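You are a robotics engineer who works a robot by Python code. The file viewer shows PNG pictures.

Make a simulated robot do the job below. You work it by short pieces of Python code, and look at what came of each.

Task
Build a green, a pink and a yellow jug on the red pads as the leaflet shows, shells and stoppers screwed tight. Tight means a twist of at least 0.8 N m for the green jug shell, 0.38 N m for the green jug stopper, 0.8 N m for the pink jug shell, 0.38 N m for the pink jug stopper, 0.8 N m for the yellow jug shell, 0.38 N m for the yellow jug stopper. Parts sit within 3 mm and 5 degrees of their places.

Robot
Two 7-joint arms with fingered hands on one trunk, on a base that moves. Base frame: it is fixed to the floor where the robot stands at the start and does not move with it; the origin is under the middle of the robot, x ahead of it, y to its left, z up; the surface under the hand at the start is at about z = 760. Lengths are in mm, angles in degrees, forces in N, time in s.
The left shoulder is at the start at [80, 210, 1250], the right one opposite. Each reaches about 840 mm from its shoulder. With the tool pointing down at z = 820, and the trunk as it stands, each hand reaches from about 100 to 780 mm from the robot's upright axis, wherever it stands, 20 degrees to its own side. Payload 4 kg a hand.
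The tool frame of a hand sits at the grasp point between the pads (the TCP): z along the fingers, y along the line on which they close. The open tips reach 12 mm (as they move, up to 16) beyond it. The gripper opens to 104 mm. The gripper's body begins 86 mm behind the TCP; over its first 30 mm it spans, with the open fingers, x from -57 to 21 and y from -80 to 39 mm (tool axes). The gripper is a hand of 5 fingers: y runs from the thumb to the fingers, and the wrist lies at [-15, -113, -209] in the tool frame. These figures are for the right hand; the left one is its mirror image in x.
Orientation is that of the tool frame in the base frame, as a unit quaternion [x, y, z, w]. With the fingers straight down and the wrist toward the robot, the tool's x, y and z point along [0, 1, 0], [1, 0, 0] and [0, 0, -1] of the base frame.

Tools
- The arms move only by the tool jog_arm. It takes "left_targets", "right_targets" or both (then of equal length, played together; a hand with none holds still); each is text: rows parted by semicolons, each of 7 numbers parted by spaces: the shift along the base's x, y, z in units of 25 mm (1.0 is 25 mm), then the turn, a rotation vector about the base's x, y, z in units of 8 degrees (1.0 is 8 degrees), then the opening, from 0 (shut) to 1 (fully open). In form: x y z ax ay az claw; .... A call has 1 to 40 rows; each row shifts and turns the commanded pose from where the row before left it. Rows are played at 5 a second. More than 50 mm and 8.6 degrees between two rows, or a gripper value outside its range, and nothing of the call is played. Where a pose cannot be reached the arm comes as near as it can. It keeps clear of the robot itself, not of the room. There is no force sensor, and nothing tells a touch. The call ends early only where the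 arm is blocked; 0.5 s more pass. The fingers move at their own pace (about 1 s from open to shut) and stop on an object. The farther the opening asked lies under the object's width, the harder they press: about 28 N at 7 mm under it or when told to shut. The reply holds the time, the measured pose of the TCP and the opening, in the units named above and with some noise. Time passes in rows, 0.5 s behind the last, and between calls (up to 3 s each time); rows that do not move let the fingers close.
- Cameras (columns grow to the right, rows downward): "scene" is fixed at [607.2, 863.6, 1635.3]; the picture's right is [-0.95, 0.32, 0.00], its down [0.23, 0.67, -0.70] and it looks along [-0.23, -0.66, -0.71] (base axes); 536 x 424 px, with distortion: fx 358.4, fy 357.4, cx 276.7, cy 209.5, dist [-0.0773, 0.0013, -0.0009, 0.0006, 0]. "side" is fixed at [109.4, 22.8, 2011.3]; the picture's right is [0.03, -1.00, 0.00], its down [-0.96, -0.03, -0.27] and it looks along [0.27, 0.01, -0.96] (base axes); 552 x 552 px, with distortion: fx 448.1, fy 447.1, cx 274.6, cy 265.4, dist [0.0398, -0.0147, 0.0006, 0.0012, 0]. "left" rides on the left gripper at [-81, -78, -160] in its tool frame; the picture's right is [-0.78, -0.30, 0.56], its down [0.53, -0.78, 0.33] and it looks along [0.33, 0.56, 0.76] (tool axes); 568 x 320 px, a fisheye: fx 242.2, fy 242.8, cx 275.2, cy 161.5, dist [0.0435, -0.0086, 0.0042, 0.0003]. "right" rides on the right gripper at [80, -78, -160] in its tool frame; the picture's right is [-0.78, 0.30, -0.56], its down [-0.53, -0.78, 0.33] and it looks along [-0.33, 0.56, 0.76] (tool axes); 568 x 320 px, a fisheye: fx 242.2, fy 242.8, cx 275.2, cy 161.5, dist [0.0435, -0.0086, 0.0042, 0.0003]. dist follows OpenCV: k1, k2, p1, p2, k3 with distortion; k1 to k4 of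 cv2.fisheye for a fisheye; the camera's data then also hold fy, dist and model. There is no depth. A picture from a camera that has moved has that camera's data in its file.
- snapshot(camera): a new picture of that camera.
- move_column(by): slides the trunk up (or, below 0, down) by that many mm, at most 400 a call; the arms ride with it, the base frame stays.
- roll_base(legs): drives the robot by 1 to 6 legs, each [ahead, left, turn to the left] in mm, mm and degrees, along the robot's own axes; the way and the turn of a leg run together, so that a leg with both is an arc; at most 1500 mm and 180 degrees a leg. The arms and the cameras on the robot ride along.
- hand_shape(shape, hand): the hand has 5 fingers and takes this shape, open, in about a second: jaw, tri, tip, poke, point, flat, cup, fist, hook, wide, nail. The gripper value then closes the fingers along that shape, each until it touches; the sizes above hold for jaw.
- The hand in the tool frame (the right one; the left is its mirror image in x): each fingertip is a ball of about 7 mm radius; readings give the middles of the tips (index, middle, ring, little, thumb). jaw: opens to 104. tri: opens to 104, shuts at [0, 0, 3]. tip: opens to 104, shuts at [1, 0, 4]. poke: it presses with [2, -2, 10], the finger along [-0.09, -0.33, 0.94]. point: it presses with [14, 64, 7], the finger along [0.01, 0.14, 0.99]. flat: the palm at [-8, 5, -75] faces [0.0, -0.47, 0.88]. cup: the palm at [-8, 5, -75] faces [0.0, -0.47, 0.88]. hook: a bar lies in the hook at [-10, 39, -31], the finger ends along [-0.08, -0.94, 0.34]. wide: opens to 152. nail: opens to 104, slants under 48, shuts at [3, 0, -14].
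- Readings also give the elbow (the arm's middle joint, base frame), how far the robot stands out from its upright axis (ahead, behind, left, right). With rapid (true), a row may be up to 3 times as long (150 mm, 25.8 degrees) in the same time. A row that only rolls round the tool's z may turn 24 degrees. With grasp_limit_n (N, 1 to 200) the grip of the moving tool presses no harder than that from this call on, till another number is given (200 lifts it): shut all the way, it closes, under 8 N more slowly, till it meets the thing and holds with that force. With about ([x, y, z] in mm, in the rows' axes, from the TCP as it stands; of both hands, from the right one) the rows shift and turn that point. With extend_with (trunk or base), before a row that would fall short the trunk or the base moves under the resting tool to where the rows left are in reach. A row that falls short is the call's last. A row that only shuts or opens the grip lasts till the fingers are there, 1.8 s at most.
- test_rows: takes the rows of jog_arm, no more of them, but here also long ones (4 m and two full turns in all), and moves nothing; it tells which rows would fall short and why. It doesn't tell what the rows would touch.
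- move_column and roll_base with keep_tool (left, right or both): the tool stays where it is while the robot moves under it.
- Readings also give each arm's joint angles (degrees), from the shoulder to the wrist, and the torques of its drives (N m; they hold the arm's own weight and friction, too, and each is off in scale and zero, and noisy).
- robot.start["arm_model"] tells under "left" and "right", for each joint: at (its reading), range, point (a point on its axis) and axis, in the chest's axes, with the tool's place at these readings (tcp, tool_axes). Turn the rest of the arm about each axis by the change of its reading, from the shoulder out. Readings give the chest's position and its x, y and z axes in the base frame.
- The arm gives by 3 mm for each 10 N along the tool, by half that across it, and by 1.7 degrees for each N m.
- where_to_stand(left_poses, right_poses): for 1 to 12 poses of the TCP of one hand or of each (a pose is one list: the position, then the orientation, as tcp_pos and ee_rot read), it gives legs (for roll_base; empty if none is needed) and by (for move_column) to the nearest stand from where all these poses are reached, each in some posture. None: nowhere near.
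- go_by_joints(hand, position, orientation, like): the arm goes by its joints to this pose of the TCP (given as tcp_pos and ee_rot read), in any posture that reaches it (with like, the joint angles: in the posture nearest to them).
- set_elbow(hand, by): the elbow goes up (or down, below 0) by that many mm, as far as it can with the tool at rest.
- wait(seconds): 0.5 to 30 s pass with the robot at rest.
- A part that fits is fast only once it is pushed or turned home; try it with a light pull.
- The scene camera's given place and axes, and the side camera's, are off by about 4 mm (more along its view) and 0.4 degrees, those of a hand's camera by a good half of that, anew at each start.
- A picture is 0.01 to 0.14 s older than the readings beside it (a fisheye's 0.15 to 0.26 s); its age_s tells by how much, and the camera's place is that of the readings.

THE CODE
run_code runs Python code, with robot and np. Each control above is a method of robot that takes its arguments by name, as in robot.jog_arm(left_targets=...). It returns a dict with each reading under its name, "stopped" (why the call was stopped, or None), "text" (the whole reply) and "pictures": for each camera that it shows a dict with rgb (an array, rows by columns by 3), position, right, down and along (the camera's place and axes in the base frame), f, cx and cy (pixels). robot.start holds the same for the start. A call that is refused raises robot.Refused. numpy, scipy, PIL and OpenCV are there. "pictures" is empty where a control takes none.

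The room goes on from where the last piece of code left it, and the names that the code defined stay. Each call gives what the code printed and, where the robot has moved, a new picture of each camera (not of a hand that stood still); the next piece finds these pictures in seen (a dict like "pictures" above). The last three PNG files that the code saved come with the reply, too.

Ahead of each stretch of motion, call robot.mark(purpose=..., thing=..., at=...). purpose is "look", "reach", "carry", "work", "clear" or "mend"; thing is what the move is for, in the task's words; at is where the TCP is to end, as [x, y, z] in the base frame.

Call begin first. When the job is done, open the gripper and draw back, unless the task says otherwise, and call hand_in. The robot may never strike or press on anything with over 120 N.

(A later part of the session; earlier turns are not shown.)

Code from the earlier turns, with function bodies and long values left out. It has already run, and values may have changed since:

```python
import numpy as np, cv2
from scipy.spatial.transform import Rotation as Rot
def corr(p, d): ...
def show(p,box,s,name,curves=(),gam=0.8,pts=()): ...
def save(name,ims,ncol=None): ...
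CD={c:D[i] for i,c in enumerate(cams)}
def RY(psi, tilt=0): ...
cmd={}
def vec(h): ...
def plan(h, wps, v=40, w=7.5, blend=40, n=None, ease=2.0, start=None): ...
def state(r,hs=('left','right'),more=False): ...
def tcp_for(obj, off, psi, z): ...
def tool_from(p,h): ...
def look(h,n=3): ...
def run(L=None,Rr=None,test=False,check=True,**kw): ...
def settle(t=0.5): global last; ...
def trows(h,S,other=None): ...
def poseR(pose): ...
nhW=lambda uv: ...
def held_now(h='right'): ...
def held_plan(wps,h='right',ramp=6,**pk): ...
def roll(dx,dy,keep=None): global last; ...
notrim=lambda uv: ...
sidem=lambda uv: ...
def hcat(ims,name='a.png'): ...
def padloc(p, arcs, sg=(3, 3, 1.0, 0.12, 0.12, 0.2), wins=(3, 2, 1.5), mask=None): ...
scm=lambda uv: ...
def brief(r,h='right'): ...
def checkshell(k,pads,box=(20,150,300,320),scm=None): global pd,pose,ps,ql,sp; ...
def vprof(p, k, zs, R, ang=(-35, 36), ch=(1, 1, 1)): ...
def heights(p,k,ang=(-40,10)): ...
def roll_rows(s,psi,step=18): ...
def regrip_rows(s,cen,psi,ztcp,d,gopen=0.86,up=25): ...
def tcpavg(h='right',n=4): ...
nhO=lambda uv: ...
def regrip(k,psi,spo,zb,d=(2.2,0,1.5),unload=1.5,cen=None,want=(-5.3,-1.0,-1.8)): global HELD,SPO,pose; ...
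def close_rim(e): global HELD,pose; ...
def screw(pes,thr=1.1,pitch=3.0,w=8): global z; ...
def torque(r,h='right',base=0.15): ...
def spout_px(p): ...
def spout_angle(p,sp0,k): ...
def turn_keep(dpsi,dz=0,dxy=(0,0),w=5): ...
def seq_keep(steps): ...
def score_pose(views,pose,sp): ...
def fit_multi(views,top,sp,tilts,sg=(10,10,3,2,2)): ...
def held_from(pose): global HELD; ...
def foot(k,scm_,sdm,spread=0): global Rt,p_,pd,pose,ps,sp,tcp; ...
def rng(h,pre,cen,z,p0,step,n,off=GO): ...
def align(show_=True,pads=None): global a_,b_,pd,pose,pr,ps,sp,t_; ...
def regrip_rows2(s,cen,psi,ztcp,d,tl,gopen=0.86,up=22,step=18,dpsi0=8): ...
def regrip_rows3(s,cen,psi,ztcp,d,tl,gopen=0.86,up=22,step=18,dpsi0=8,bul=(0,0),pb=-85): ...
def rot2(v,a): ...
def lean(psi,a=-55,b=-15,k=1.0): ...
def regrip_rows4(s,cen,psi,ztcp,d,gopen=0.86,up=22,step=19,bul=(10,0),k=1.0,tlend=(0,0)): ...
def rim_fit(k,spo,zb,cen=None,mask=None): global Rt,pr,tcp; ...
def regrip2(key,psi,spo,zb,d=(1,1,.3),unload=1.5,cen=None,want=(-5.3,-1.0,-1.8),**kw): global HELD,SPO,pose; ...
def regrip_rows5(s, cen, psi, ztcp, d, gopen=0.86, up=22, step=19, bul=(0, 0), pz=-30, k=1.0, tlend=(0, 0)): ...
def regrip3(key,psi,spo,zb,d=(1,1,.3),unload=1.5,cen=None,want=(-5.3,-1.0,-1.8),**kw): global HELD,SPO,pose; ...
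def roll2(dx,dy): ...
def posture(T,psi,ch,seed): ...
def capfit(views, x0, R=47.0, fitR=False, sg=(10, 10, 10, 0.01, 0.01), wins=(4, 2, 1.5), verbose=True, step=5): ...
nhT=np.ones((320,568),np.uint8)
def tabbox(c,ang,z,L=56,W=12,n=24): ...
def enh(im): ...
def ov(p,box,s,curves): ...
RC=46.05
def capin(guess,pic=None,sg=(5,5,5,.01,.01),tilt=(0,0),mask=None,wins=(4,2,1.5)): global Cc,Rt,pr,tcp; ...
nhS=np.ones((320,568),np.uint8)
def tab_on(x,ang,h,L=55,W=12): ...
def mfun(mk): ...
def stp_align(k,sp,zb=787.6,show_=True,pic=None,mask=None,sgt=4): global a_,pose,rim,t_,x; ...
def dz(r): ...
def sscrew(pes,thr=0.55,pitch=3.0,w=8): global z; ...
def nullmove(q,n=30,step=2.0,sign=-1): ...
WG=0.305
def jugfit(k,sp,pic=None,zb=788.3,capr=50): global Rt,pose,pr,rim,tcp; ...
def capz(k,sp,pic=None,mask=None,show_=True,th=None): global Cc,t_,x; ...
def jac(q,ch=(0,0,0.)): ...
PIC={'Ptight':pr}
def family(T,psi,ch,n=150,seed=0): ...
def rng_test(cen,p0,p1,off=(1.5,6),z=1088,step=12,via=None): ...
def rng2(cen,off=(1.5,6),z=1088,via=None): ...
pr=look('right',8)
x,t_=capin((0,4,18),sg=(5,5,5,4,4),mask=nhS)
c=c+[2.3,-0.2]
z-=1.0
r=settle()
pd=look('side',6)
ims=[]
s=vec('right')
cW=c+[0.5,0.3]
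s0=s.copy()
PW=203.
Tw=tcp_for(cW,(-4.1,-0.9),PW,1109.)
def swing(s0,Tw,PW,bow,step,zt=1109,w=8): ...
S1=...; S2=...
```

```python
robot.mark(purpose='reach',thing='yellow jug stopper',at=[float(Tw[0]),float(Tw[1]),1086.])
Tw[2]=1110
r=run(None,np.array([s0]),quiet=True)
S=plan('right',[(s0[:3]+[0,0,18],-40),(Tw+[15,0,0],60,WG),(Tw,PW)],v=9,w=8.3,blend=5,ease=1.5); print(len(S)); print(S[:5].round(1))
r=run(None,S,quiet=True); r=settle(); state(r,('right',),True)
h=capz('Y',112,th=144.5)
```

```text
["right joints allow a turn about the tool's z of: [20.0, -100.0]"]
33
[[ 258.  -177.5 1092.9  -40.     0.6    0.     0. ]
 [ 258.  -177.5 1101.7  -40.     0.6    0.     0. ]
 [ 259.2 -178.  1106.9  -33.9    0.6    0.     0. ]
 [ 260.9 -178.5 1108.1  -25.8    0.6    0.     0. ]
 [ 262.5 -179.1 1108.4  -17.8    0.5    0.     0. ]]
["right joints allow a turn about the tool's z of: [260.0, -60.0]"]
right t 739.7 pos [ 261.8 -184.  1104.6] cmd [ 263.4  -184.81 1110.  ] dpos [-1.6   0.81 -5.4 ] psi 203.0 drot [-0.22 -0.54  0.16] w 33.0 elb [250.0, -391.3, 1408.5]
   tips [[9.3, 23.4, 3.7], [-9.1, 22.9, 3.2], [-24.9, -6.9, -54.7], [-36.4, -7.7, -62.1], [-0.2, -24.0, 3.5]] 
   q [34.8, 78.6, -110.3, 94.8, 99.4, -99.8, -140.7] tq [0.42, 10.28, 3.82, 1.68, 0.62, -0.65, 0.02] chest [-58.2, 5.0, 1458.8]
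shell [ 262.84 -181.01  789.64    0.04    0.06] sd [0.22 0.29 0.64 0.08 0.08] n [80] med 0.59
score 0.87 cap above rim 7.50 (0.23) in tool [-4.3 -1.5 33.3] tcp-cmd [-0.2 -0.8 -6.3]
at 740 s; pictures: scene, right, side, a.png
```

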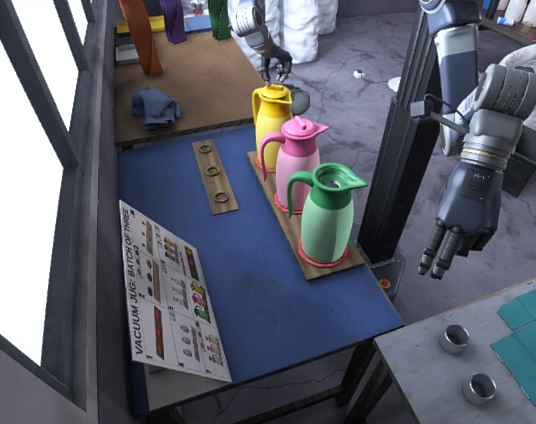

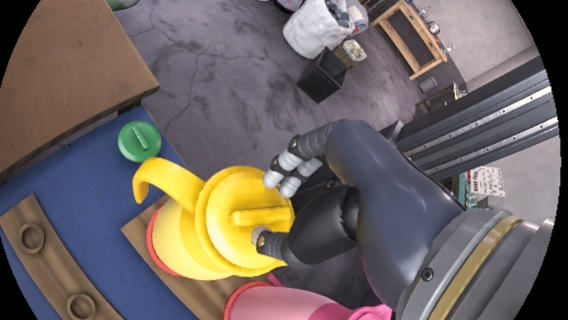

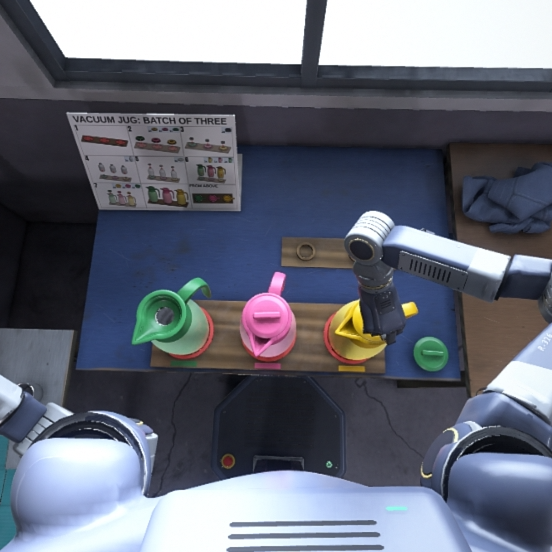

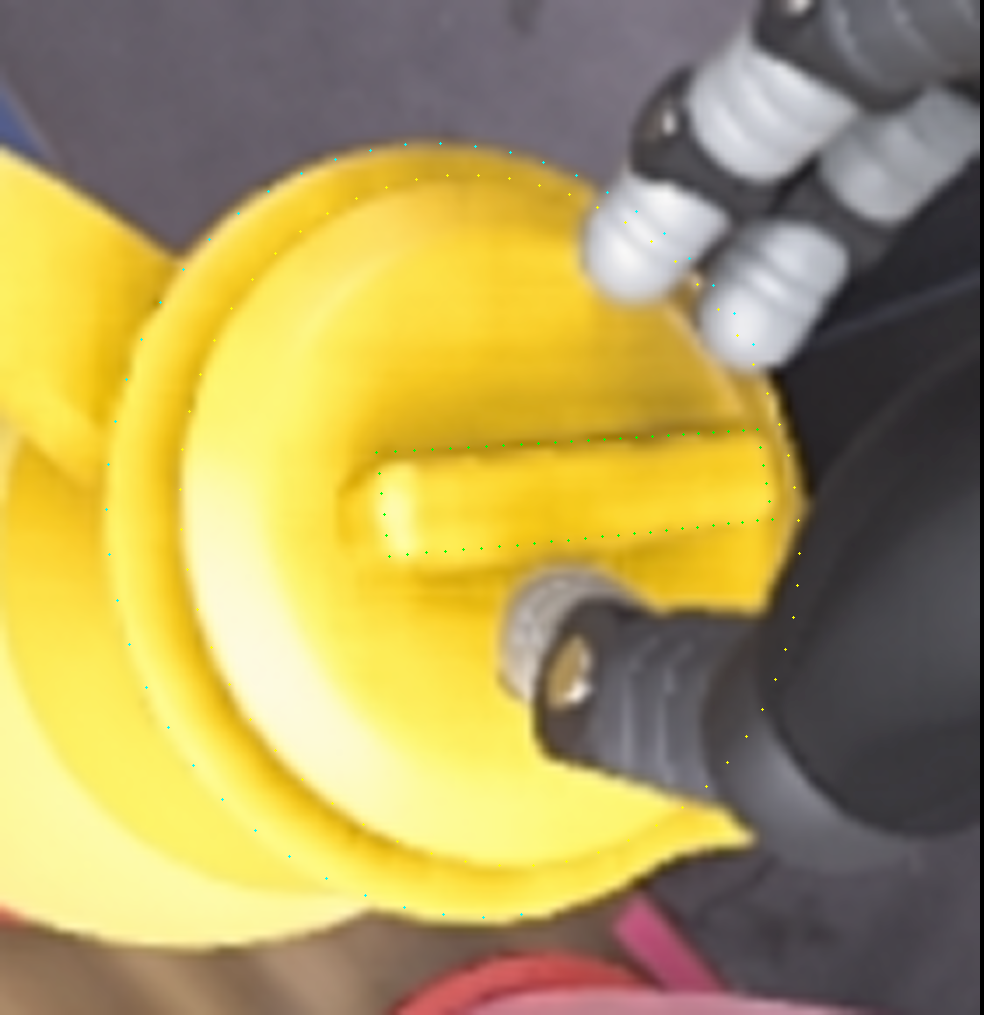

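```python
HELD=dict(bot=np.array([-4.1,-0.9,18.]),a=np.array([0,0,-1.]))
c=held_now()[:2]+(RY(PW)@[-0.2,-0.5,0])[:2]; print(c); z=1074.5
r=run(None,held_plan([((c[0],c[1],z),PW)],v=7,ramp=2),quiet=True); brief(r)
robot.mark(purpose='work',thing='yellow jug stopper',at=[262,-181,1086])
L0=-0.1
sscrew([140],thr=0.5,pitch=7.0,w=8)
r=settle(); brief(r)
h=capz('Y',112,th=140-46)
```

```text
[ 263.01 -180.3 ]
["right joints allow a turn about the tool's z of: [260.0, -70.0]"]
t 740.9 Bz 1074.5 psi 203.0 dpos [-0.8  1.2 -4.8] lag [-0.22 -0.54  0.1 ] w 33.0 tq [-0.44, 8.75, 2.83, 1.52, 0.4, -0.14, -0.06] thumb [-0.2, -24.0, 3.5] idx [9.3, 23.4, 3.7]
["right joints allow a turn about the tool's z of: [200.0, -140.0]"]
t 743.1 Bz 1073.3 psi 140.0 dpos [-0.6  0.9 -4.6] lag [-0.15  0.06  0.05] w 31.5 tq [0.72, 8.33, 2.3, 2.14, 0.25, -0.39, 0.13] thumb [-0.2, -24.0, 3.5] idx [9.3, 23.4, 3.7]
    mid [-9.2, 23.3, 3.4] T 0.09 0.16
t 743.6 Bz 1073.3 psi 140.0 dpos [-0.6  1.1 -4.8] lag [-0.15  0.06  0.05] w 32.6 tq [0.49, 8.78, 2.24, 1.54, 0.39, -0.37, 0.06] thumb [-0.2, -24.0, 3.5] idx [9.3, 23.4, 3.7]
shell [ 262.02 -179.9   788.57    0.11   -0.07] sd [0.   0.25 0.59 0.07 0.04] n [69] med 0.65
score 0.88 cap above rim 8.75 (0.21) in tool [-4.3 -1.3 17.5] tcp-cmd [-1.8  0.  -3.2]
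at 744 s; pictures: scene, right, side, a.png
```

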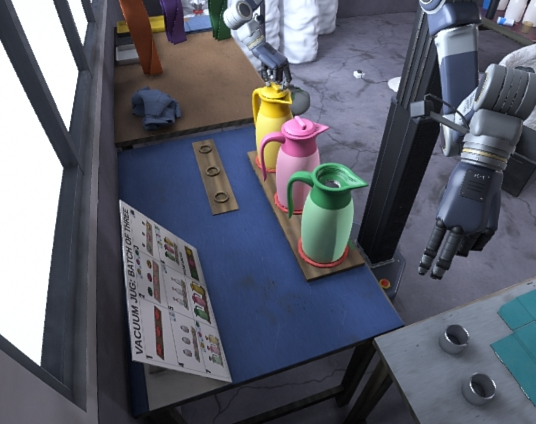

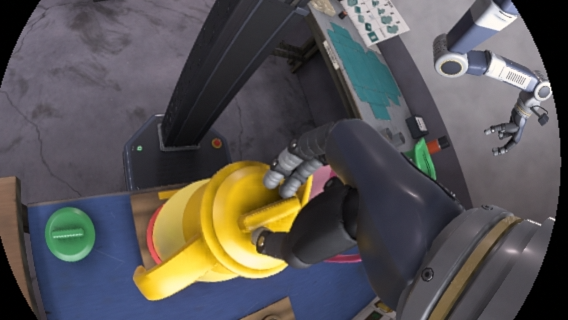

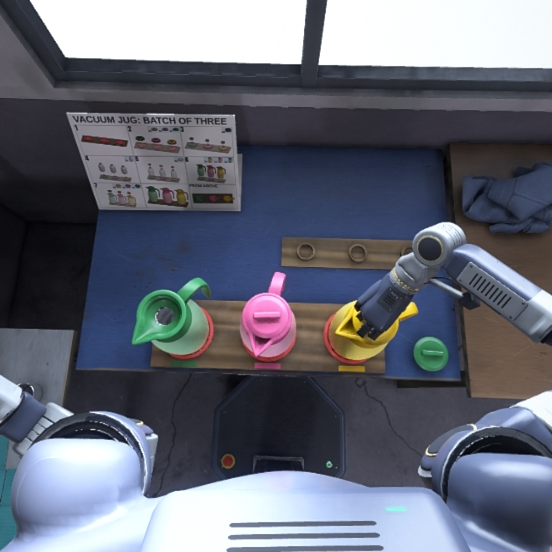

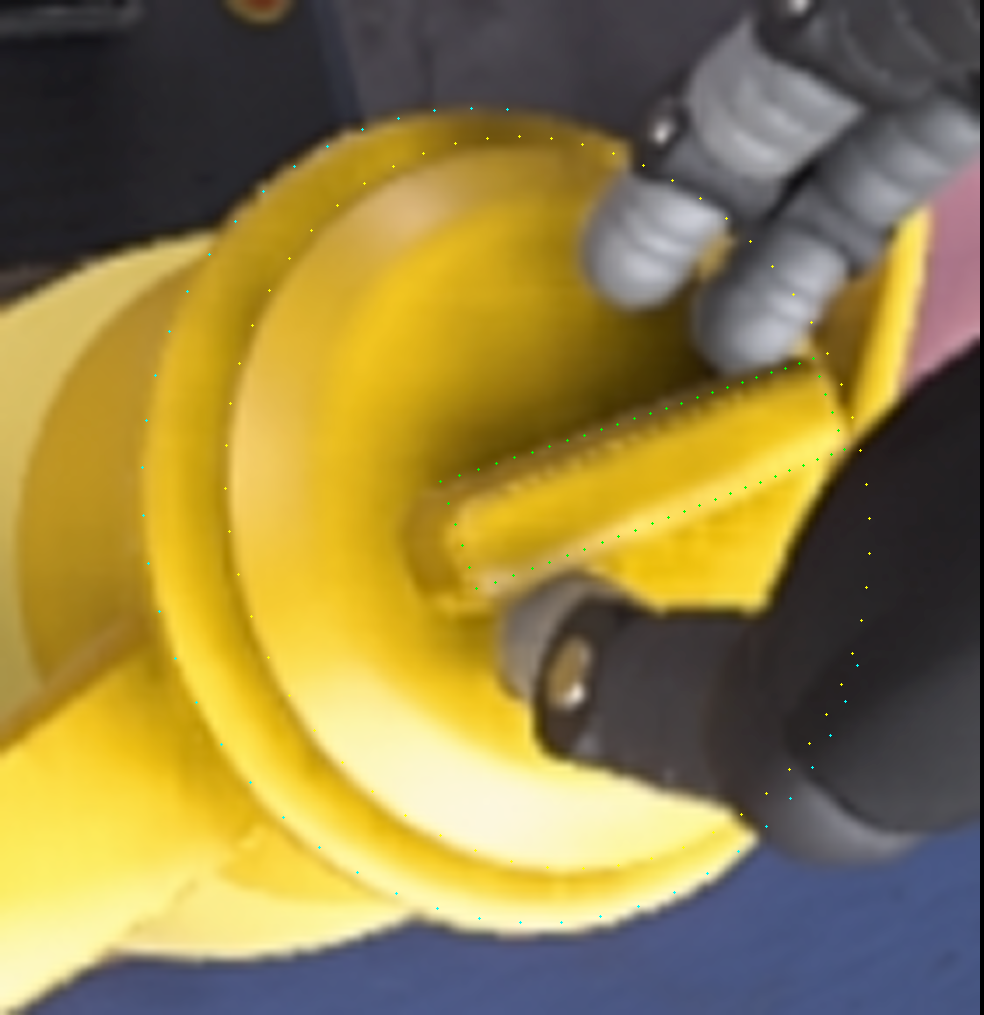

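```python
L0=-0.05; z-=2.5
sscrew([90,70,55],thr=0.5,pitch=4.0,w=8)
r=settle(); brief(r); print(r['right_joint angles'])
h=capz('Y',112,th=cmd['right']['psi']-46)
pd=look('side',6); save('b.png',[show(pd,(310,270,450,380),7,None,[],0.9)])
```

```text
["right joints allow a turn about the tool's z of: [150.0, -180.0]"]
t 745.5 Bz 1070.2 psi 90.0 dpos [-0.3  0.8 -2.2] lag [-0.11  0.23  0.34] w 32.8 tq [0.56, 7.48, 1.19, 2.29, 0.2, -0.29, 0.19] thumb [-1.2, -23.9, 3.5] idx [9.3, 23.4, 3.7]
    mid [-9.2, 24.1, 3.6] T 0.23 0.24
["right joints allow a turn about the tool's z of: [130.0, -200.0]"]
t 746.5 Bz 1070.0 psi 70.0 dpos [-0.9  0.5 -1.5] lag [0.04 0.23 0.77] w 33.3 tq [-0.05, 8.03, 0.7, 1.57, 0.3, -0.33, 0.33] thumb [-5.0, -24.6, 1.9] idx [9.3, 23.4, 3.7]
    mid [-7.0, 23.8, 4.2] T 0.48 0.41
t 747.0 Bz 1070.0 psi 70.0 dpos [-0.1  0.5 -1.7] lag [0.25 0.07 1.11] w 30.9 tq [0.28, 6.61, 1.21, 1.59, 0.27, -0.27, 0.36] thumb [-3.2, -25.6, 2.9] idx [9.3, 23.4, 3.7]
[85.0, 70.3, -119.4, 116.0, 84.4, -44.5, -44.2]
shell [ 263.37 -182.53  788.81   -0.05    0.29] sd [0.2  0.22 0.45 0.08 0.07] n [94] med 0.30
score 0.91 cap above rim 8.75 (0.12) in tool [-6.5 -2.  17.2] tcp-cmd [-0.1 -0.2  0.1]
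at 747 s; pictures: scene, right, side, a.png, b.png
```

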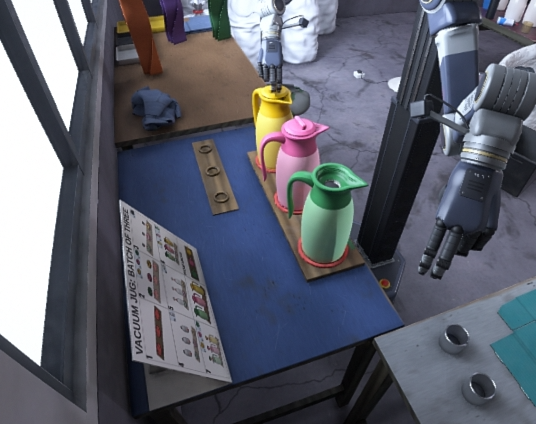

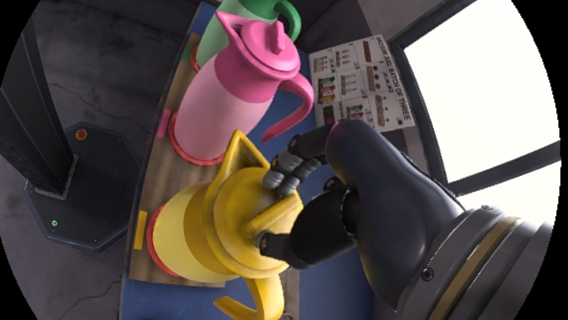

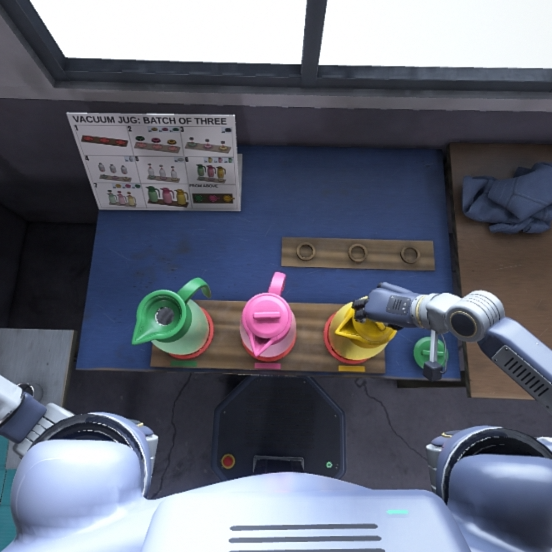

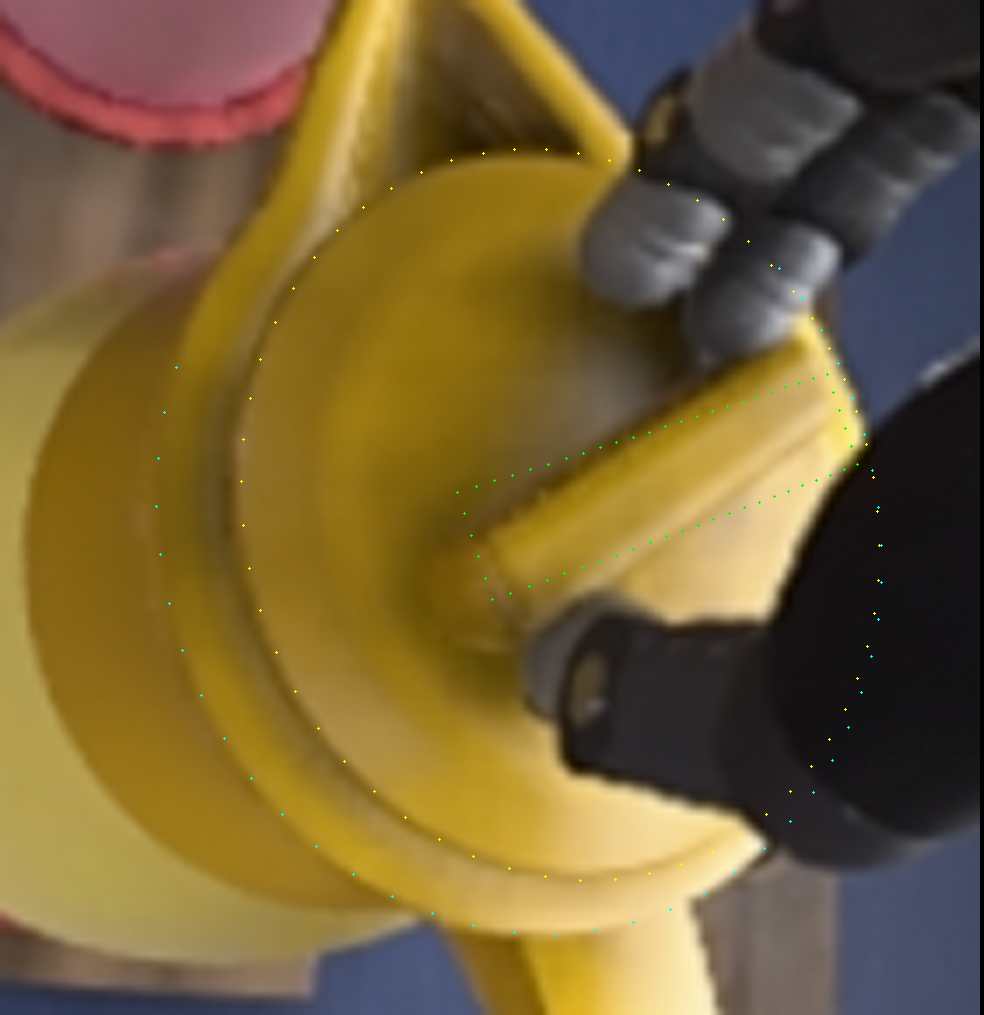

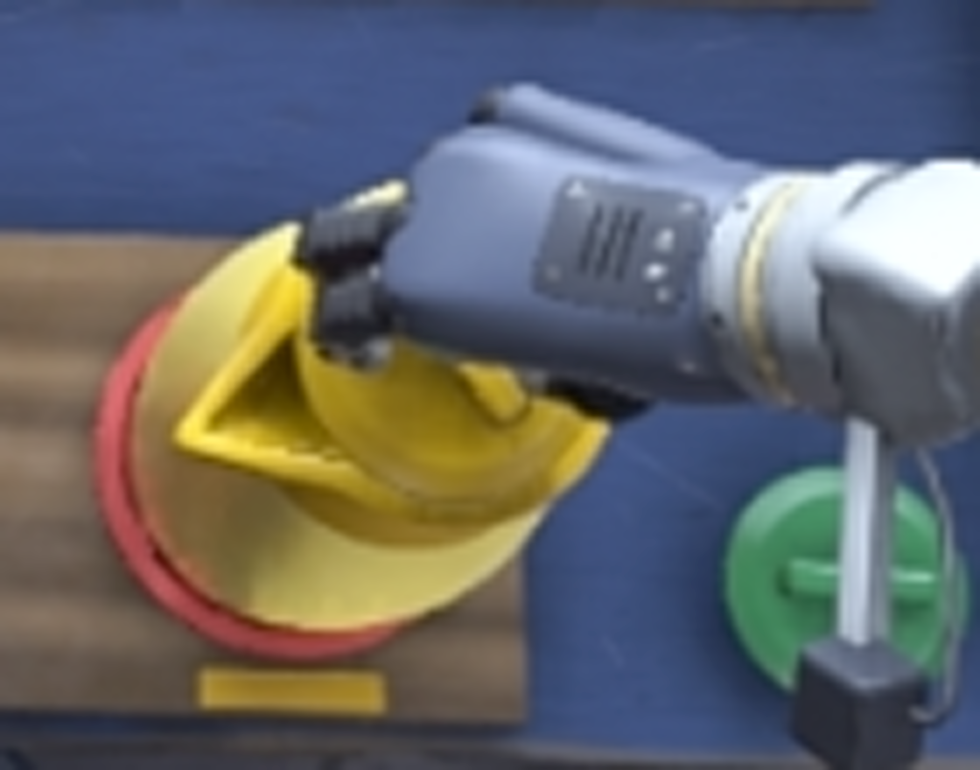

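```python
sscrew([60,52],thr=1.45,pitch=1.0,w=5)
r=settle(); brief(r); print(torque(r,base=L0))
h=capz('Y',112,th=cmd['right']['psi']-26)
pd=look('side',6); save('b.png',[show(pd,(310,270,450,380),7,None,[],0.9)])
```

```text
["right joints allow a turn about the tool's z of: [120.0, -220.0]"]
t 748.2 Bz 1070.0 psi 60.0 dpos [-0.2 -0.  -2.2] lag [-0.16  0.28  1.62] w 32.5 tq [-0.1, 6.59, 0.23, 2.3, 0.64, -0.5, 0.6] thumb [-1.2, -24.7, 3.0] idx [9.3, 23.4, 3.7]
    mid [-8.2, 24.6, 3.9] T 0.98 0.75
t 748.7 Bz 1070.0 psi 60.0 dpos [-0.3 -0.  -2.2] lag [-0.05  0.25  1.62] w 32.7 tq [0.21, 6.29, 0.01, 2.15, 0.83, -0.41, 0.52] thumb [-1.2, -25.3, 2.8] idx [9.3, 23.4, 3.7]
(np.float64(0.9833158759566837), np.float64(0.6507533694845342))
shell [ 263.03 -181.37  787.59    0.1     0.16] sd [0.21 0.24 0.62 0.09 0.08] n [88] med 0.36
score 0.81 cap above rim 9.00 (0.15) in tool [-5.7 -1.6 15.4] tcp-cmd [-0.3 -0.3 -2.7]
at 749 s; pictures: scene, right, side, a.png, b.png
```

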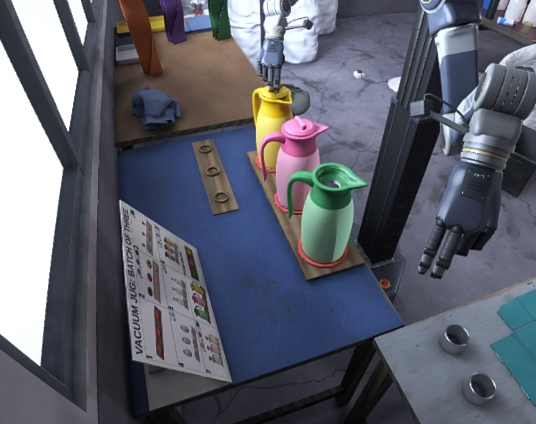

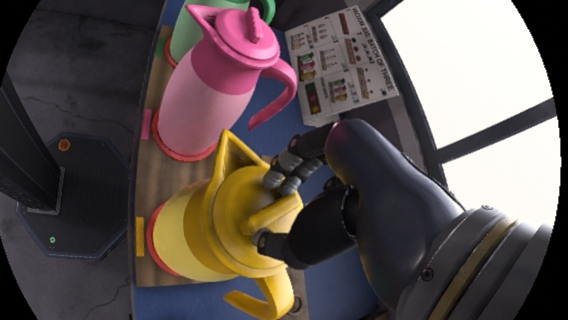

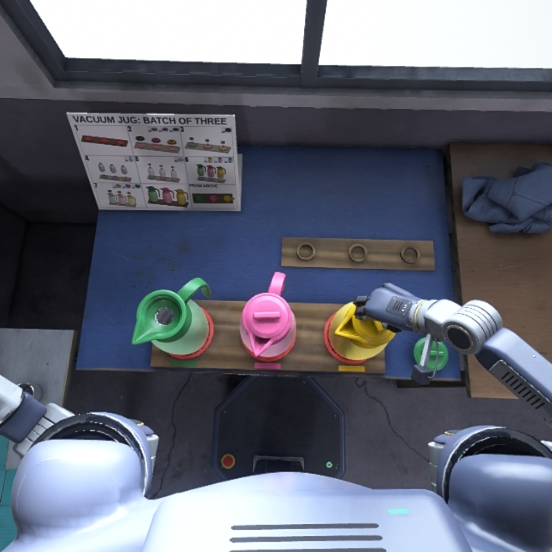

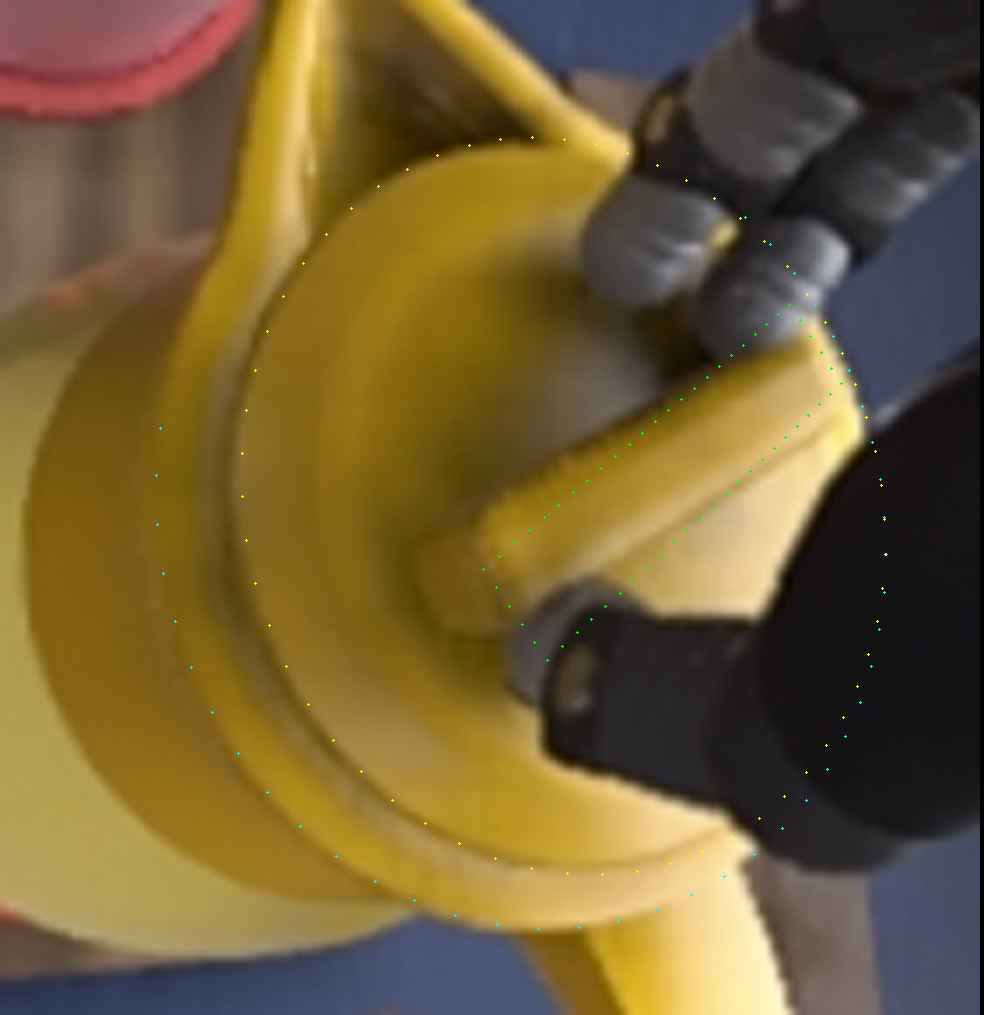

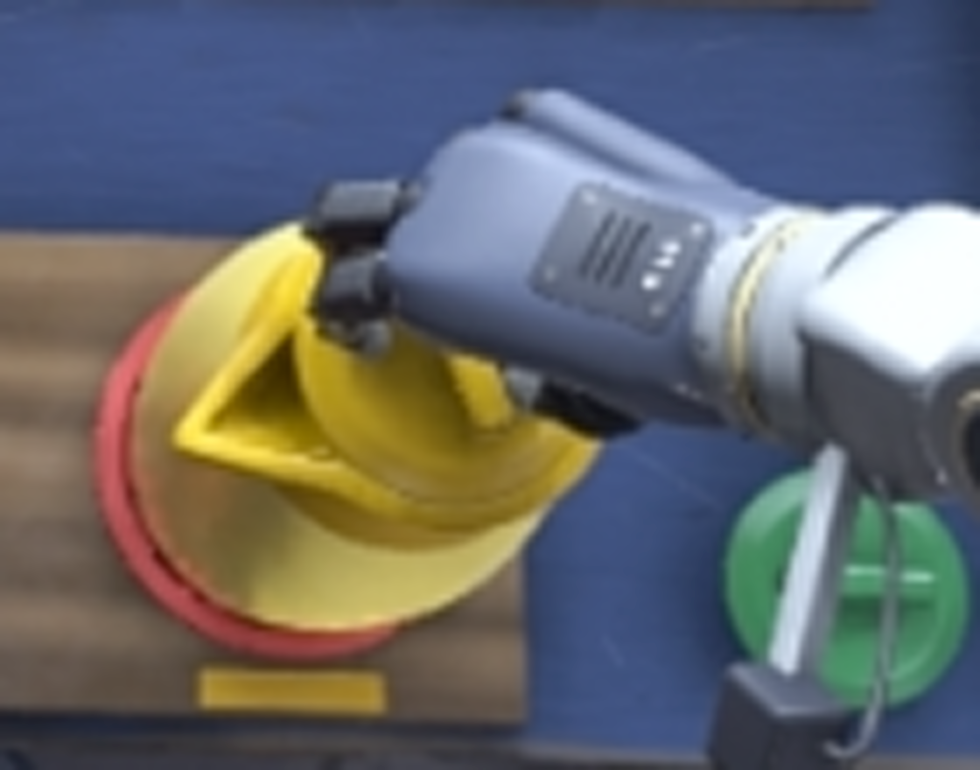

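```python
PIC['Ytight']=pr
robot.mark(purpose='clear',thing='yellow jug stopper',at=[266,-184,1108])
S1=held_plan([((c[0],c[1],1072),76),((c[0],c[1],1091),82)],v=9,w=6,ramp=2,blend=3)
r=run(None,S1,quiet=True); r=settle(); state(r,('right',),True)
h=capz('Y',112,th=25); PIC['Ydone']=pr
G0=np.array([220.3,-389.3])
tG=tcp_for(G0,(-0.6,1.5),87.3,865)+[0.5,-1,0]
S=plan('right',[((250,-240,1118),85,.5),((tG[0],tG[1]-6,1105),87.3,.63),(tG,87.3),(tG-[0,0,55],)],v=36,w=6,blend=55)
print(len(S),trows('right',S)['text'][:300])
```

```text
["right joints allow a turn about the tool's z of: [130.0, -190.0]"]
right t 751.5 pos [ 256.6 -178.3 1103.1] cmd [ 259.08 -178.84 1109.  ] dpos [-2.48  0.54 -5.9 ] psi 82.0 drot [-0.2   0.47 -0.02] w 31.9 elb [46.7, -497.8, 1382.6]
   tips [[9.3, 23.4, 3.7], [-9.6, 23.2, 2.4], [-24.9, -6.9, -54.7], [-36.4, -7.7, -62.1], [1.0, -24.2, 2.1]] 
   q [80.9, 73.9, -114.7, 114.8, 95.2, -50.8, -55.6] tq [0.32, 7.9, 4.02, 3.37, 0.69, 0.36, 0.0] chest [-59.1, 4.8, 1454.8]
shell [ 262.32 -180.84  787.81    0.04    0.2 ] sd [0.2  0.24 0.49 0.08 0.07] n [94] med 0.37
score 0.89 cap above rim 8.75 (0.16) in tool [-7.  -1.5 33.9] tcp-cmd [-2.2  0.4 -5.2]
16 every row is in reach
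right fingertips at the last pose, as now bent (base frame): [[210.0, -367.0, 800.0], [228.0, -368.0, 801.0], [243.0, -398.0, 859.0], [254.0, -400.0, 866.0], [216.0, -414.0, 802.0]]
at 752 s; pictures: scene, right, side, a.png
```

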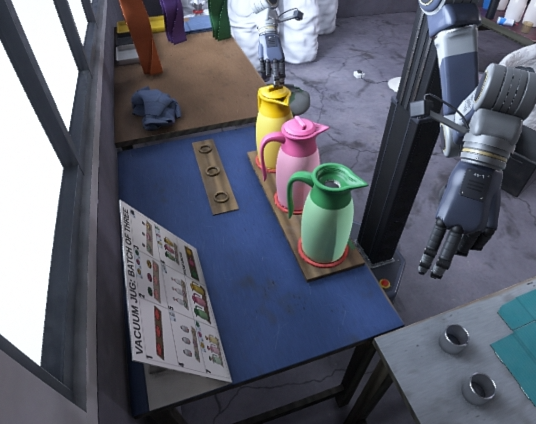

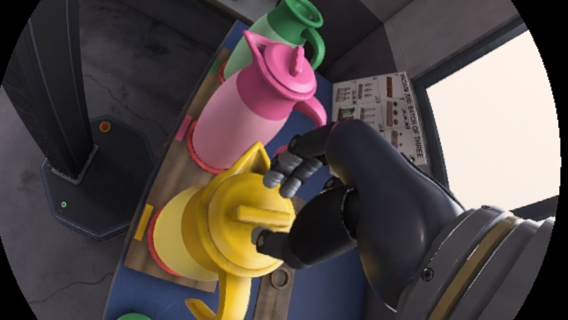

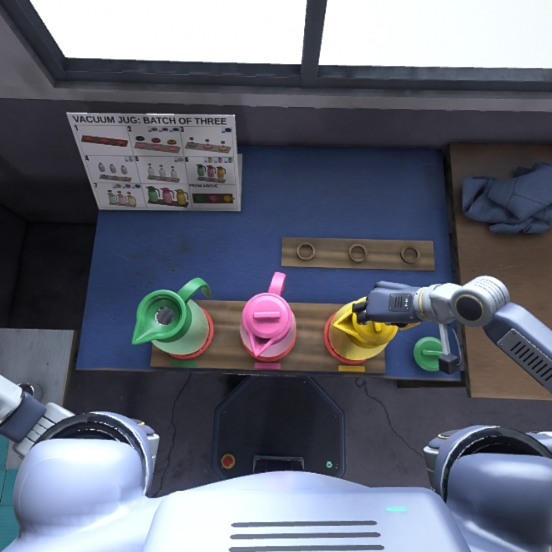

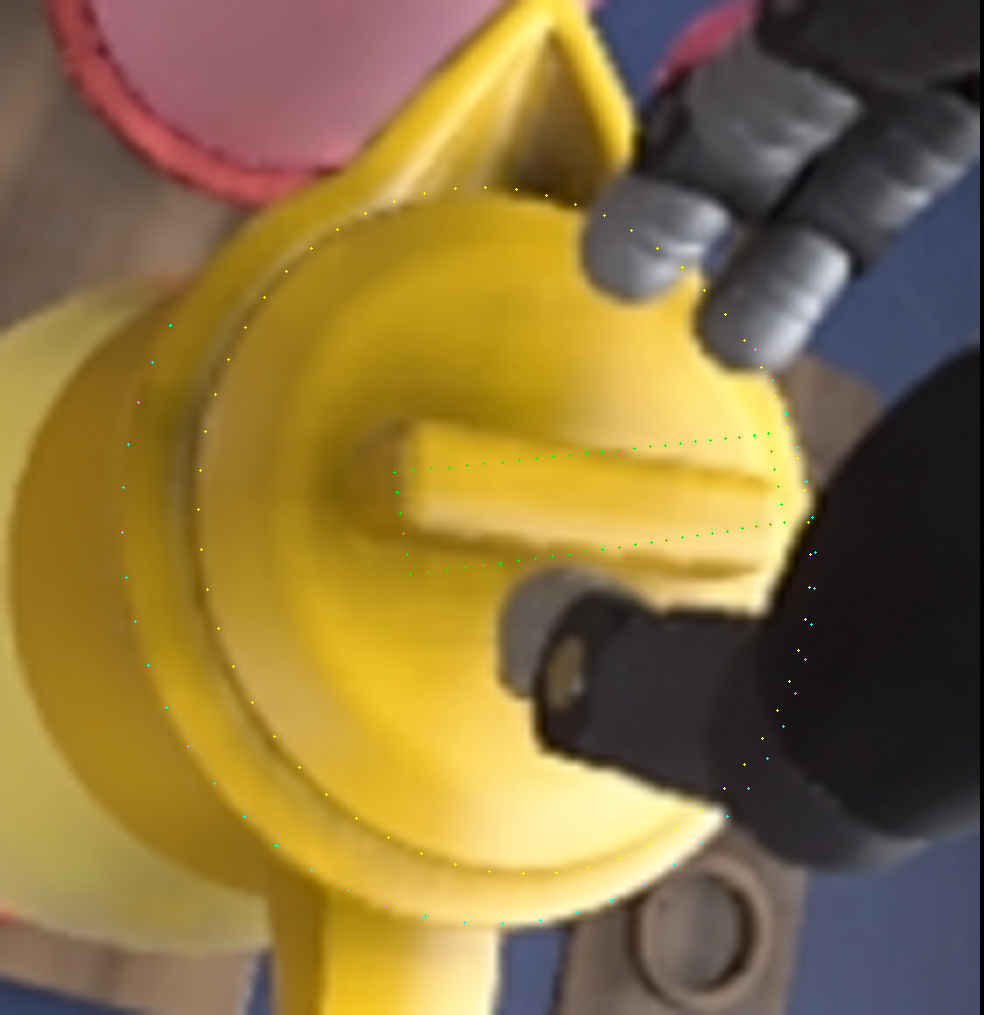

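```python
robot.mark(purpose='reach',thing='green jug stopper',at=[220,-390,808])
S=plan('right',[((250,-240,1120),85,.5),((tG[0],tG[1]-8,1112),87.3,.63),(tG,87.3)],v=36,w=6,blend=55); print(S[:,:3].round(0).tolist())
r=run(None,S,quiet=True); r=settle(); state(r,('right',),True)
pr=look('right',8); tcp,Rt=tool_from(corr(pr,-CD['right']),'right')[:2]
xG,Cc=capfit([(pr,nhT)],np.r_[G0,789.2,0,0],R=RC,sg=(10,10,.01,.01,.01))
x2,_=capfit([(pr,nhT)],np.r_[G0,789.2,0,0],R=RC,sg=(10,10,10,.01,.01))
d=tcp-cmd['right']['p']; print('tcp',tcp.round(1),'real-cmd',d.round(1),'in tool',(Rt.T@(xG[:3]-tcp)).round(1),(Rt.T@(x2[:3]-tcp)).round(1))
print('rot err',np.degrees(Rot.from_matrix(Rt@RY(87.3).T).as_rotvec()).round(2))
hcat([show(pr,(185,165,305,285),8,None,[Cc,tabbox(xG,87.3,806.5,55)],0.7)])
```

```text
[[258.0, -187.0, 1111.0], [254.0, -213.0, 1115.0], [248.0, -247.0, 1118.0], [242.0, -281.0, 1118.0], [236.0, -315.0, 1116.0], [230.0, -349.0, 1114.0], [224.0, -381.0, 1103.0], [220.0, -397.0, 1073.0], [220.0, -397.0, 1039.0], [220.0, -396.0, 1004.0], [220.0, -395.0, 969.0], [220.0, -394.0, 934.0], [220.0, -393.0, 900.0], [220.0, -392.0, 874.0], [220.0, -392.0, 865.0]]
["right joints allow a turn about the tool's z of: [70.0, -90.0]"]
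right t 755.5 pos [ 216.7 -392.2  859.4] cmd [ 220.13 -391.77  865.  ] dpos [-3.43 -0.43 -5.6 ] psi 87.3 drot [-0.34  0.35 -0.05] w 64.3 elb [12.3, -440.9, 1268.5]
   tips [[8.4, 40.1, 3.9], [-9.0, 39.1, 3.0], [-24.9, -6.9, -54.7], [-36.4, -7.7, -62.1], [0.1, -41.5, 2.8]] 
   q [87.0, 49.3, -115.6, 47.9, 107.0, -66.1, -130.4] tq [0.21, 10.69, 2.8, 2.63, 0.7, -0.58, 0.01] chest [-59.9, 3.2, 1457.1]
cap [ 221.34 -389.46  789.2    -0.      0.     46.05] sd [0.11 0.1  0.01 0.01 0.01 0.  ] n [60] med 0.71
cap [ 221.66 -388.81  787.62    0.     -0.     46.05] sd [0.12 0.13 0.32 0.01 0.01 0.  ] n [60] med 0.38
tcp [ 217.9 -393.2  858.1] real-cmd [-2.3 -1.4 -6.9] in tool [-3.6  4.4 68.9] [-3.9  5.1 70.5]
rot err [-0.47  0.25 -0.  ]
at 756 s; pictures: scene, right, side, a.png
```

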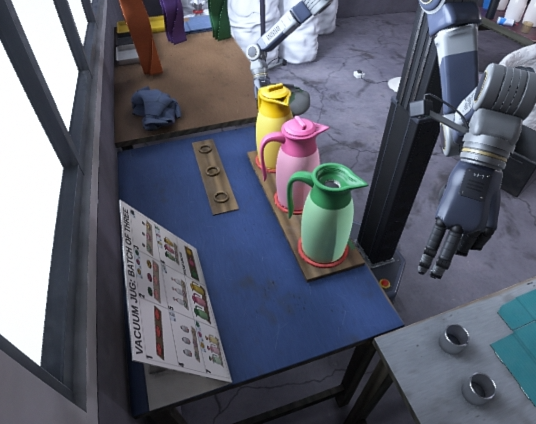

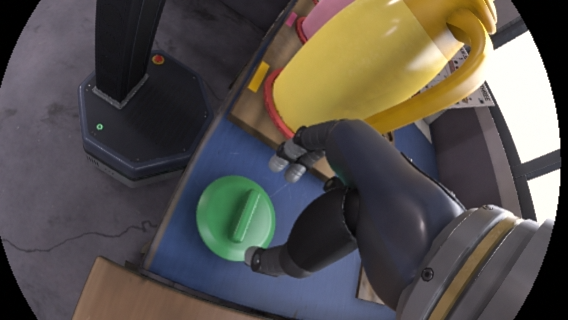

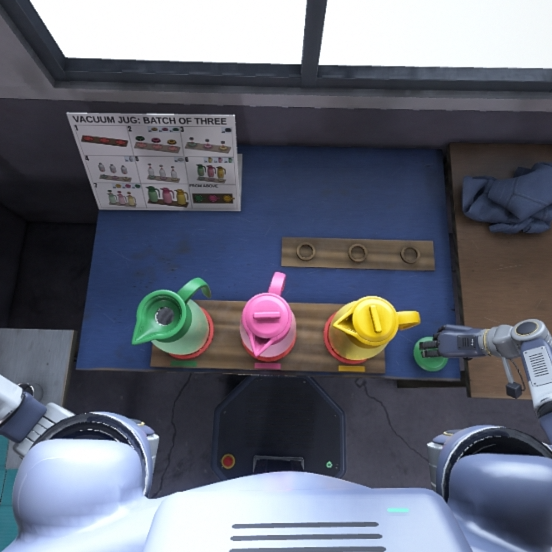

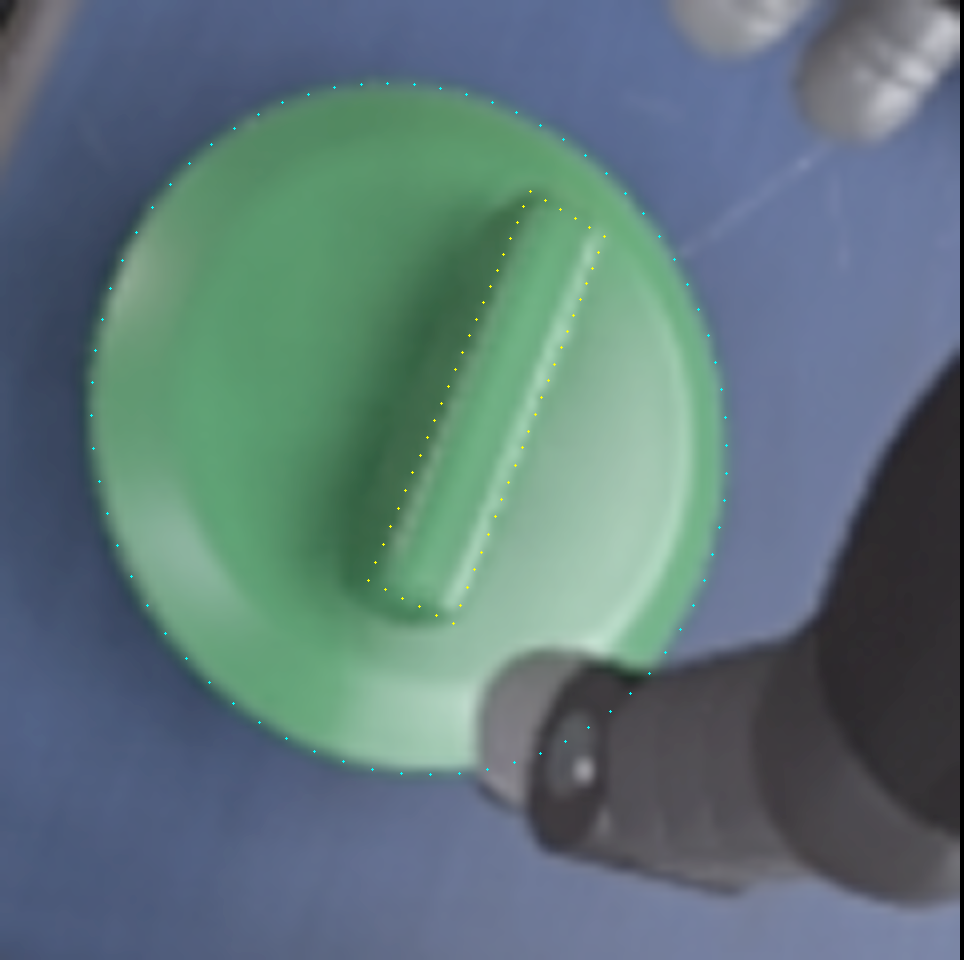

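```python
cen=(xG[:2]+x2[:2])/2
T=tcp_for(cen,(-0.6,1.5),87.3,788.4+18.2)-d
S=plan('right',[(T+[0,0,18],87.3,None,(0.45,-0.25)),(T,)],v=16,w=4,blend=10)
r=run(None,S,quiet=True); r=settle(); state(r,('right',),True)
x,t_=capin((-0.6,1.5,18),sg=(5,5,5,.01,.01))
hcat([show(pr,(190,140,340,290),7,None,[Cc,tabbox(x,87.3,x[2]+17.5,55)],0.7)])
```

```text
["right joints allow a turn about the tool's z of: [70.0, -60.0]"]
right t 757.5 pos [ 220.3 -388.5  807.9] cmd [ 223.09 -389.21  813.47] dpos [-2.79  0.71 -5.57] psi 87.3 drot [-0.56  0.48  0.07] w 64.3 elb [47.2, -413.4, 1239.2]
   tips [[8.4, 40.1, 3.9], [-9.0, 39.1, 3.0], [-24.9, -6.9, -54.7], [-36.4, -7.7, -62.1], [0.1, -41.5, 2.8]] 
   q [76.3, 42.8, -110.1, 29.4, 111.2, -65.9, -140.9] tq [0.24, 10.53, 1.52, 2.02, 0.62, -0.64, 0.02] chest [-59.1, 2.6, 1455.4]
cap [ 221.93 -387.69  788.08   -0.     -0.     46.05] sd [0.15 0.29 0.49 0.01 0.01 0.  ] n [37] med 0.66
cap in tool [-2.1  1.6 19.6] tcp-cmd [-3.2  0.  -5.8]
at 758 s; pictures: scene, right, side, a.png
```

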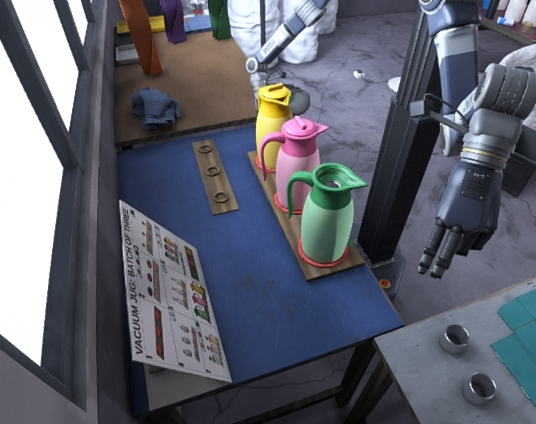

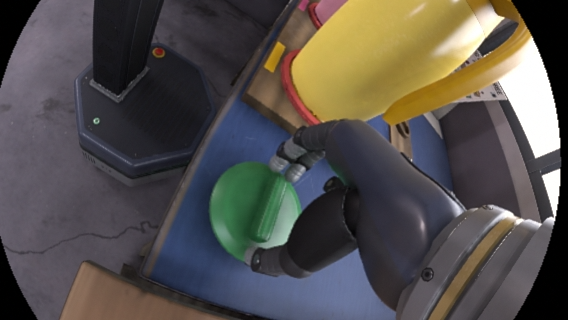

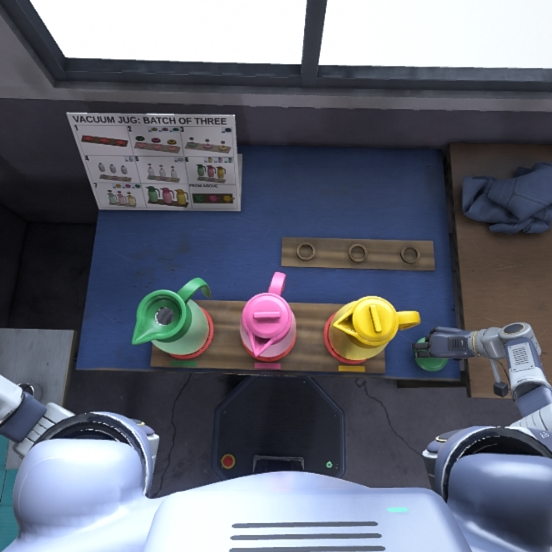

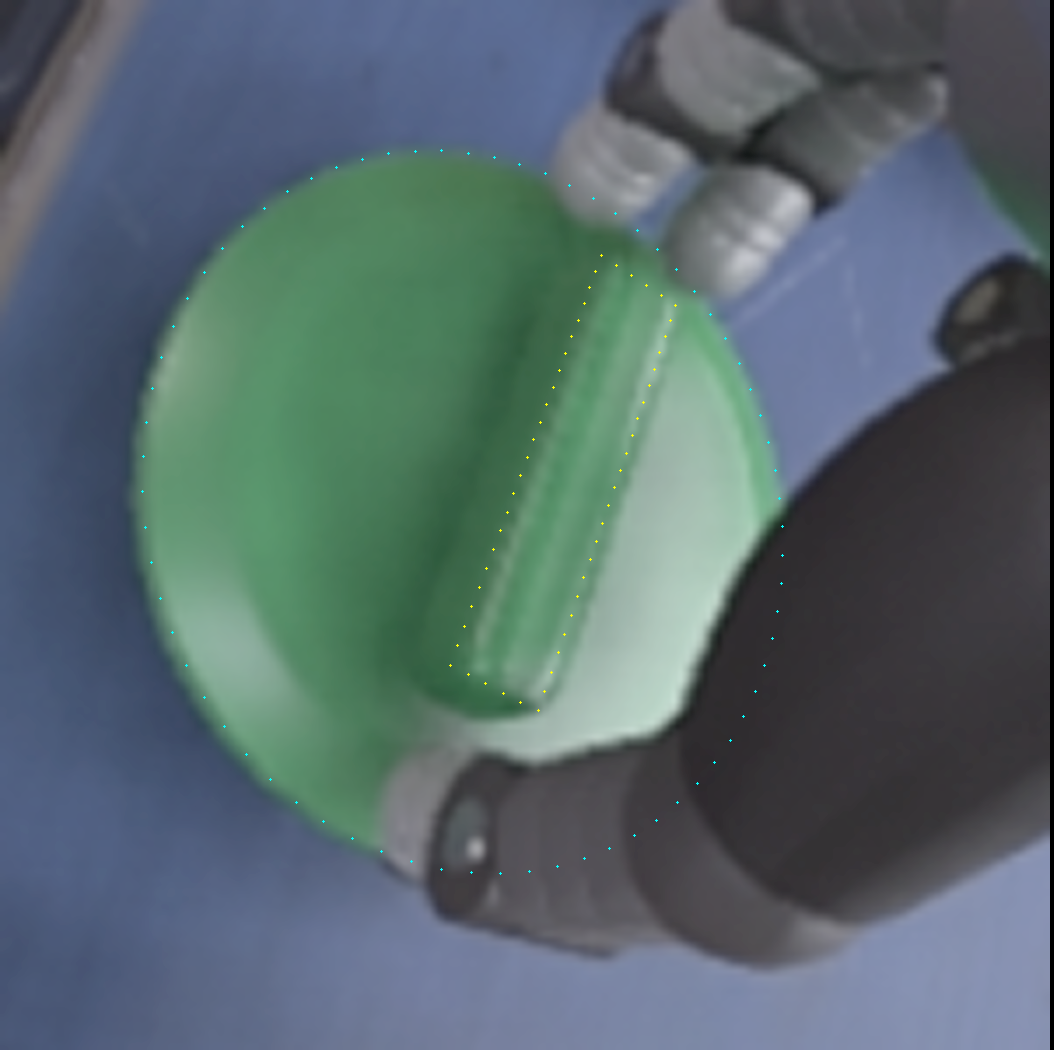

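```python
s=vec('right'); s[:3]+=RY(87.3)@[-1.0,-0.8,0.6]
s1=s.copy(); s1[4]=0.42
r=run(None,np.array([s,s1,s1,s1]),quiet=True); state(r,('right',),True)
robot.mark(purpose='carry',thing='green jug stopper',at=[262,269,1088])
S=plan('right',[(s1[:3]+[0,0,14],)],v=8,ease=1)
r=run(None,S,quiet=True); r=settle(); state(r,('right',),True)
x,t_=capin((0,4,19),sg=(5,5,5,4,4),mask=nhS); a_=Rt.T@poseR(x)[:,2]; print('axis',np.degrees(a_[:2]).round(1))
hcat([show(pr,(190,140,340,290),7,None,[Cc,tab_on(x,91,17.5)],0.7)])
```

```text
["right joints allow a turn about the tool's z of: [70.0, -60.0]"]
right t 759.0 pos [ 221.1 -389.3  808.1] cmd [ 224.05 -390.06  812.87] dpos [-2.95  0.76 -4.77] psi 87.3 drot [-0.44  0.59  0.07] w 42.3 elb [53.8, -412.2, 1240.3]
   tips [[10.6, 37.1, 4.1], [-8.9, 21.2, 2.0], [-24.7, -7.1, -61.4], [-35.2, -7.2, -66.5], [-2.0, -29.1, 3.4]] 
   q [75.9, 42.7, -109.8, 28.9, 111.4, -66.2, -141.1] tq [-0.04, 10.05, 1.33, 1.91, 0.43, -0.58, -0.06] chest [-59.2, 2.7, 1455.5]
["right joints allow a turn about the tool's z of: [70.0, -70.0]"]
right t 760.6 pos [ 221.8 -388.7  820.8] cmd [ 224.05 -390.06  826.87] dpos [-2.25  1.36 -6.07] psi 87.3 drot [-0.56  0.48  0.07] w 46.8 elb [40.7, -420.1, 1246.2]
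   tips [[8.9, 36.2, 4.0], [-8.5, 25.3, 3.0], [-25.2, -4.0, -65.2], [-36.7, -6.1, -70.4], [0.5, -31.2, 2.6]] 
   q [79.5, 44.3, -111.5, 34.8, 109.5, -66.0, -137.7] tq [0.12, 9.87, 1.97, 2.21, 0.63, -0.61, -0.04] chest [-59.2, 2.6, 1455.4]
cap [ 221.49 -385.05  800.4    -2.6    -0.98   46.05] sd [0.22 0.39 0.83 0.71 0.42 0.  ] n [39] med 0.36
cap in tool [ 0.2  4.5 19. ] tcp-cmd [-2.5  0.5 -7.4]
axis [1.3 2.5]
at 761 s; pictures: scene, right, side, a.png
```

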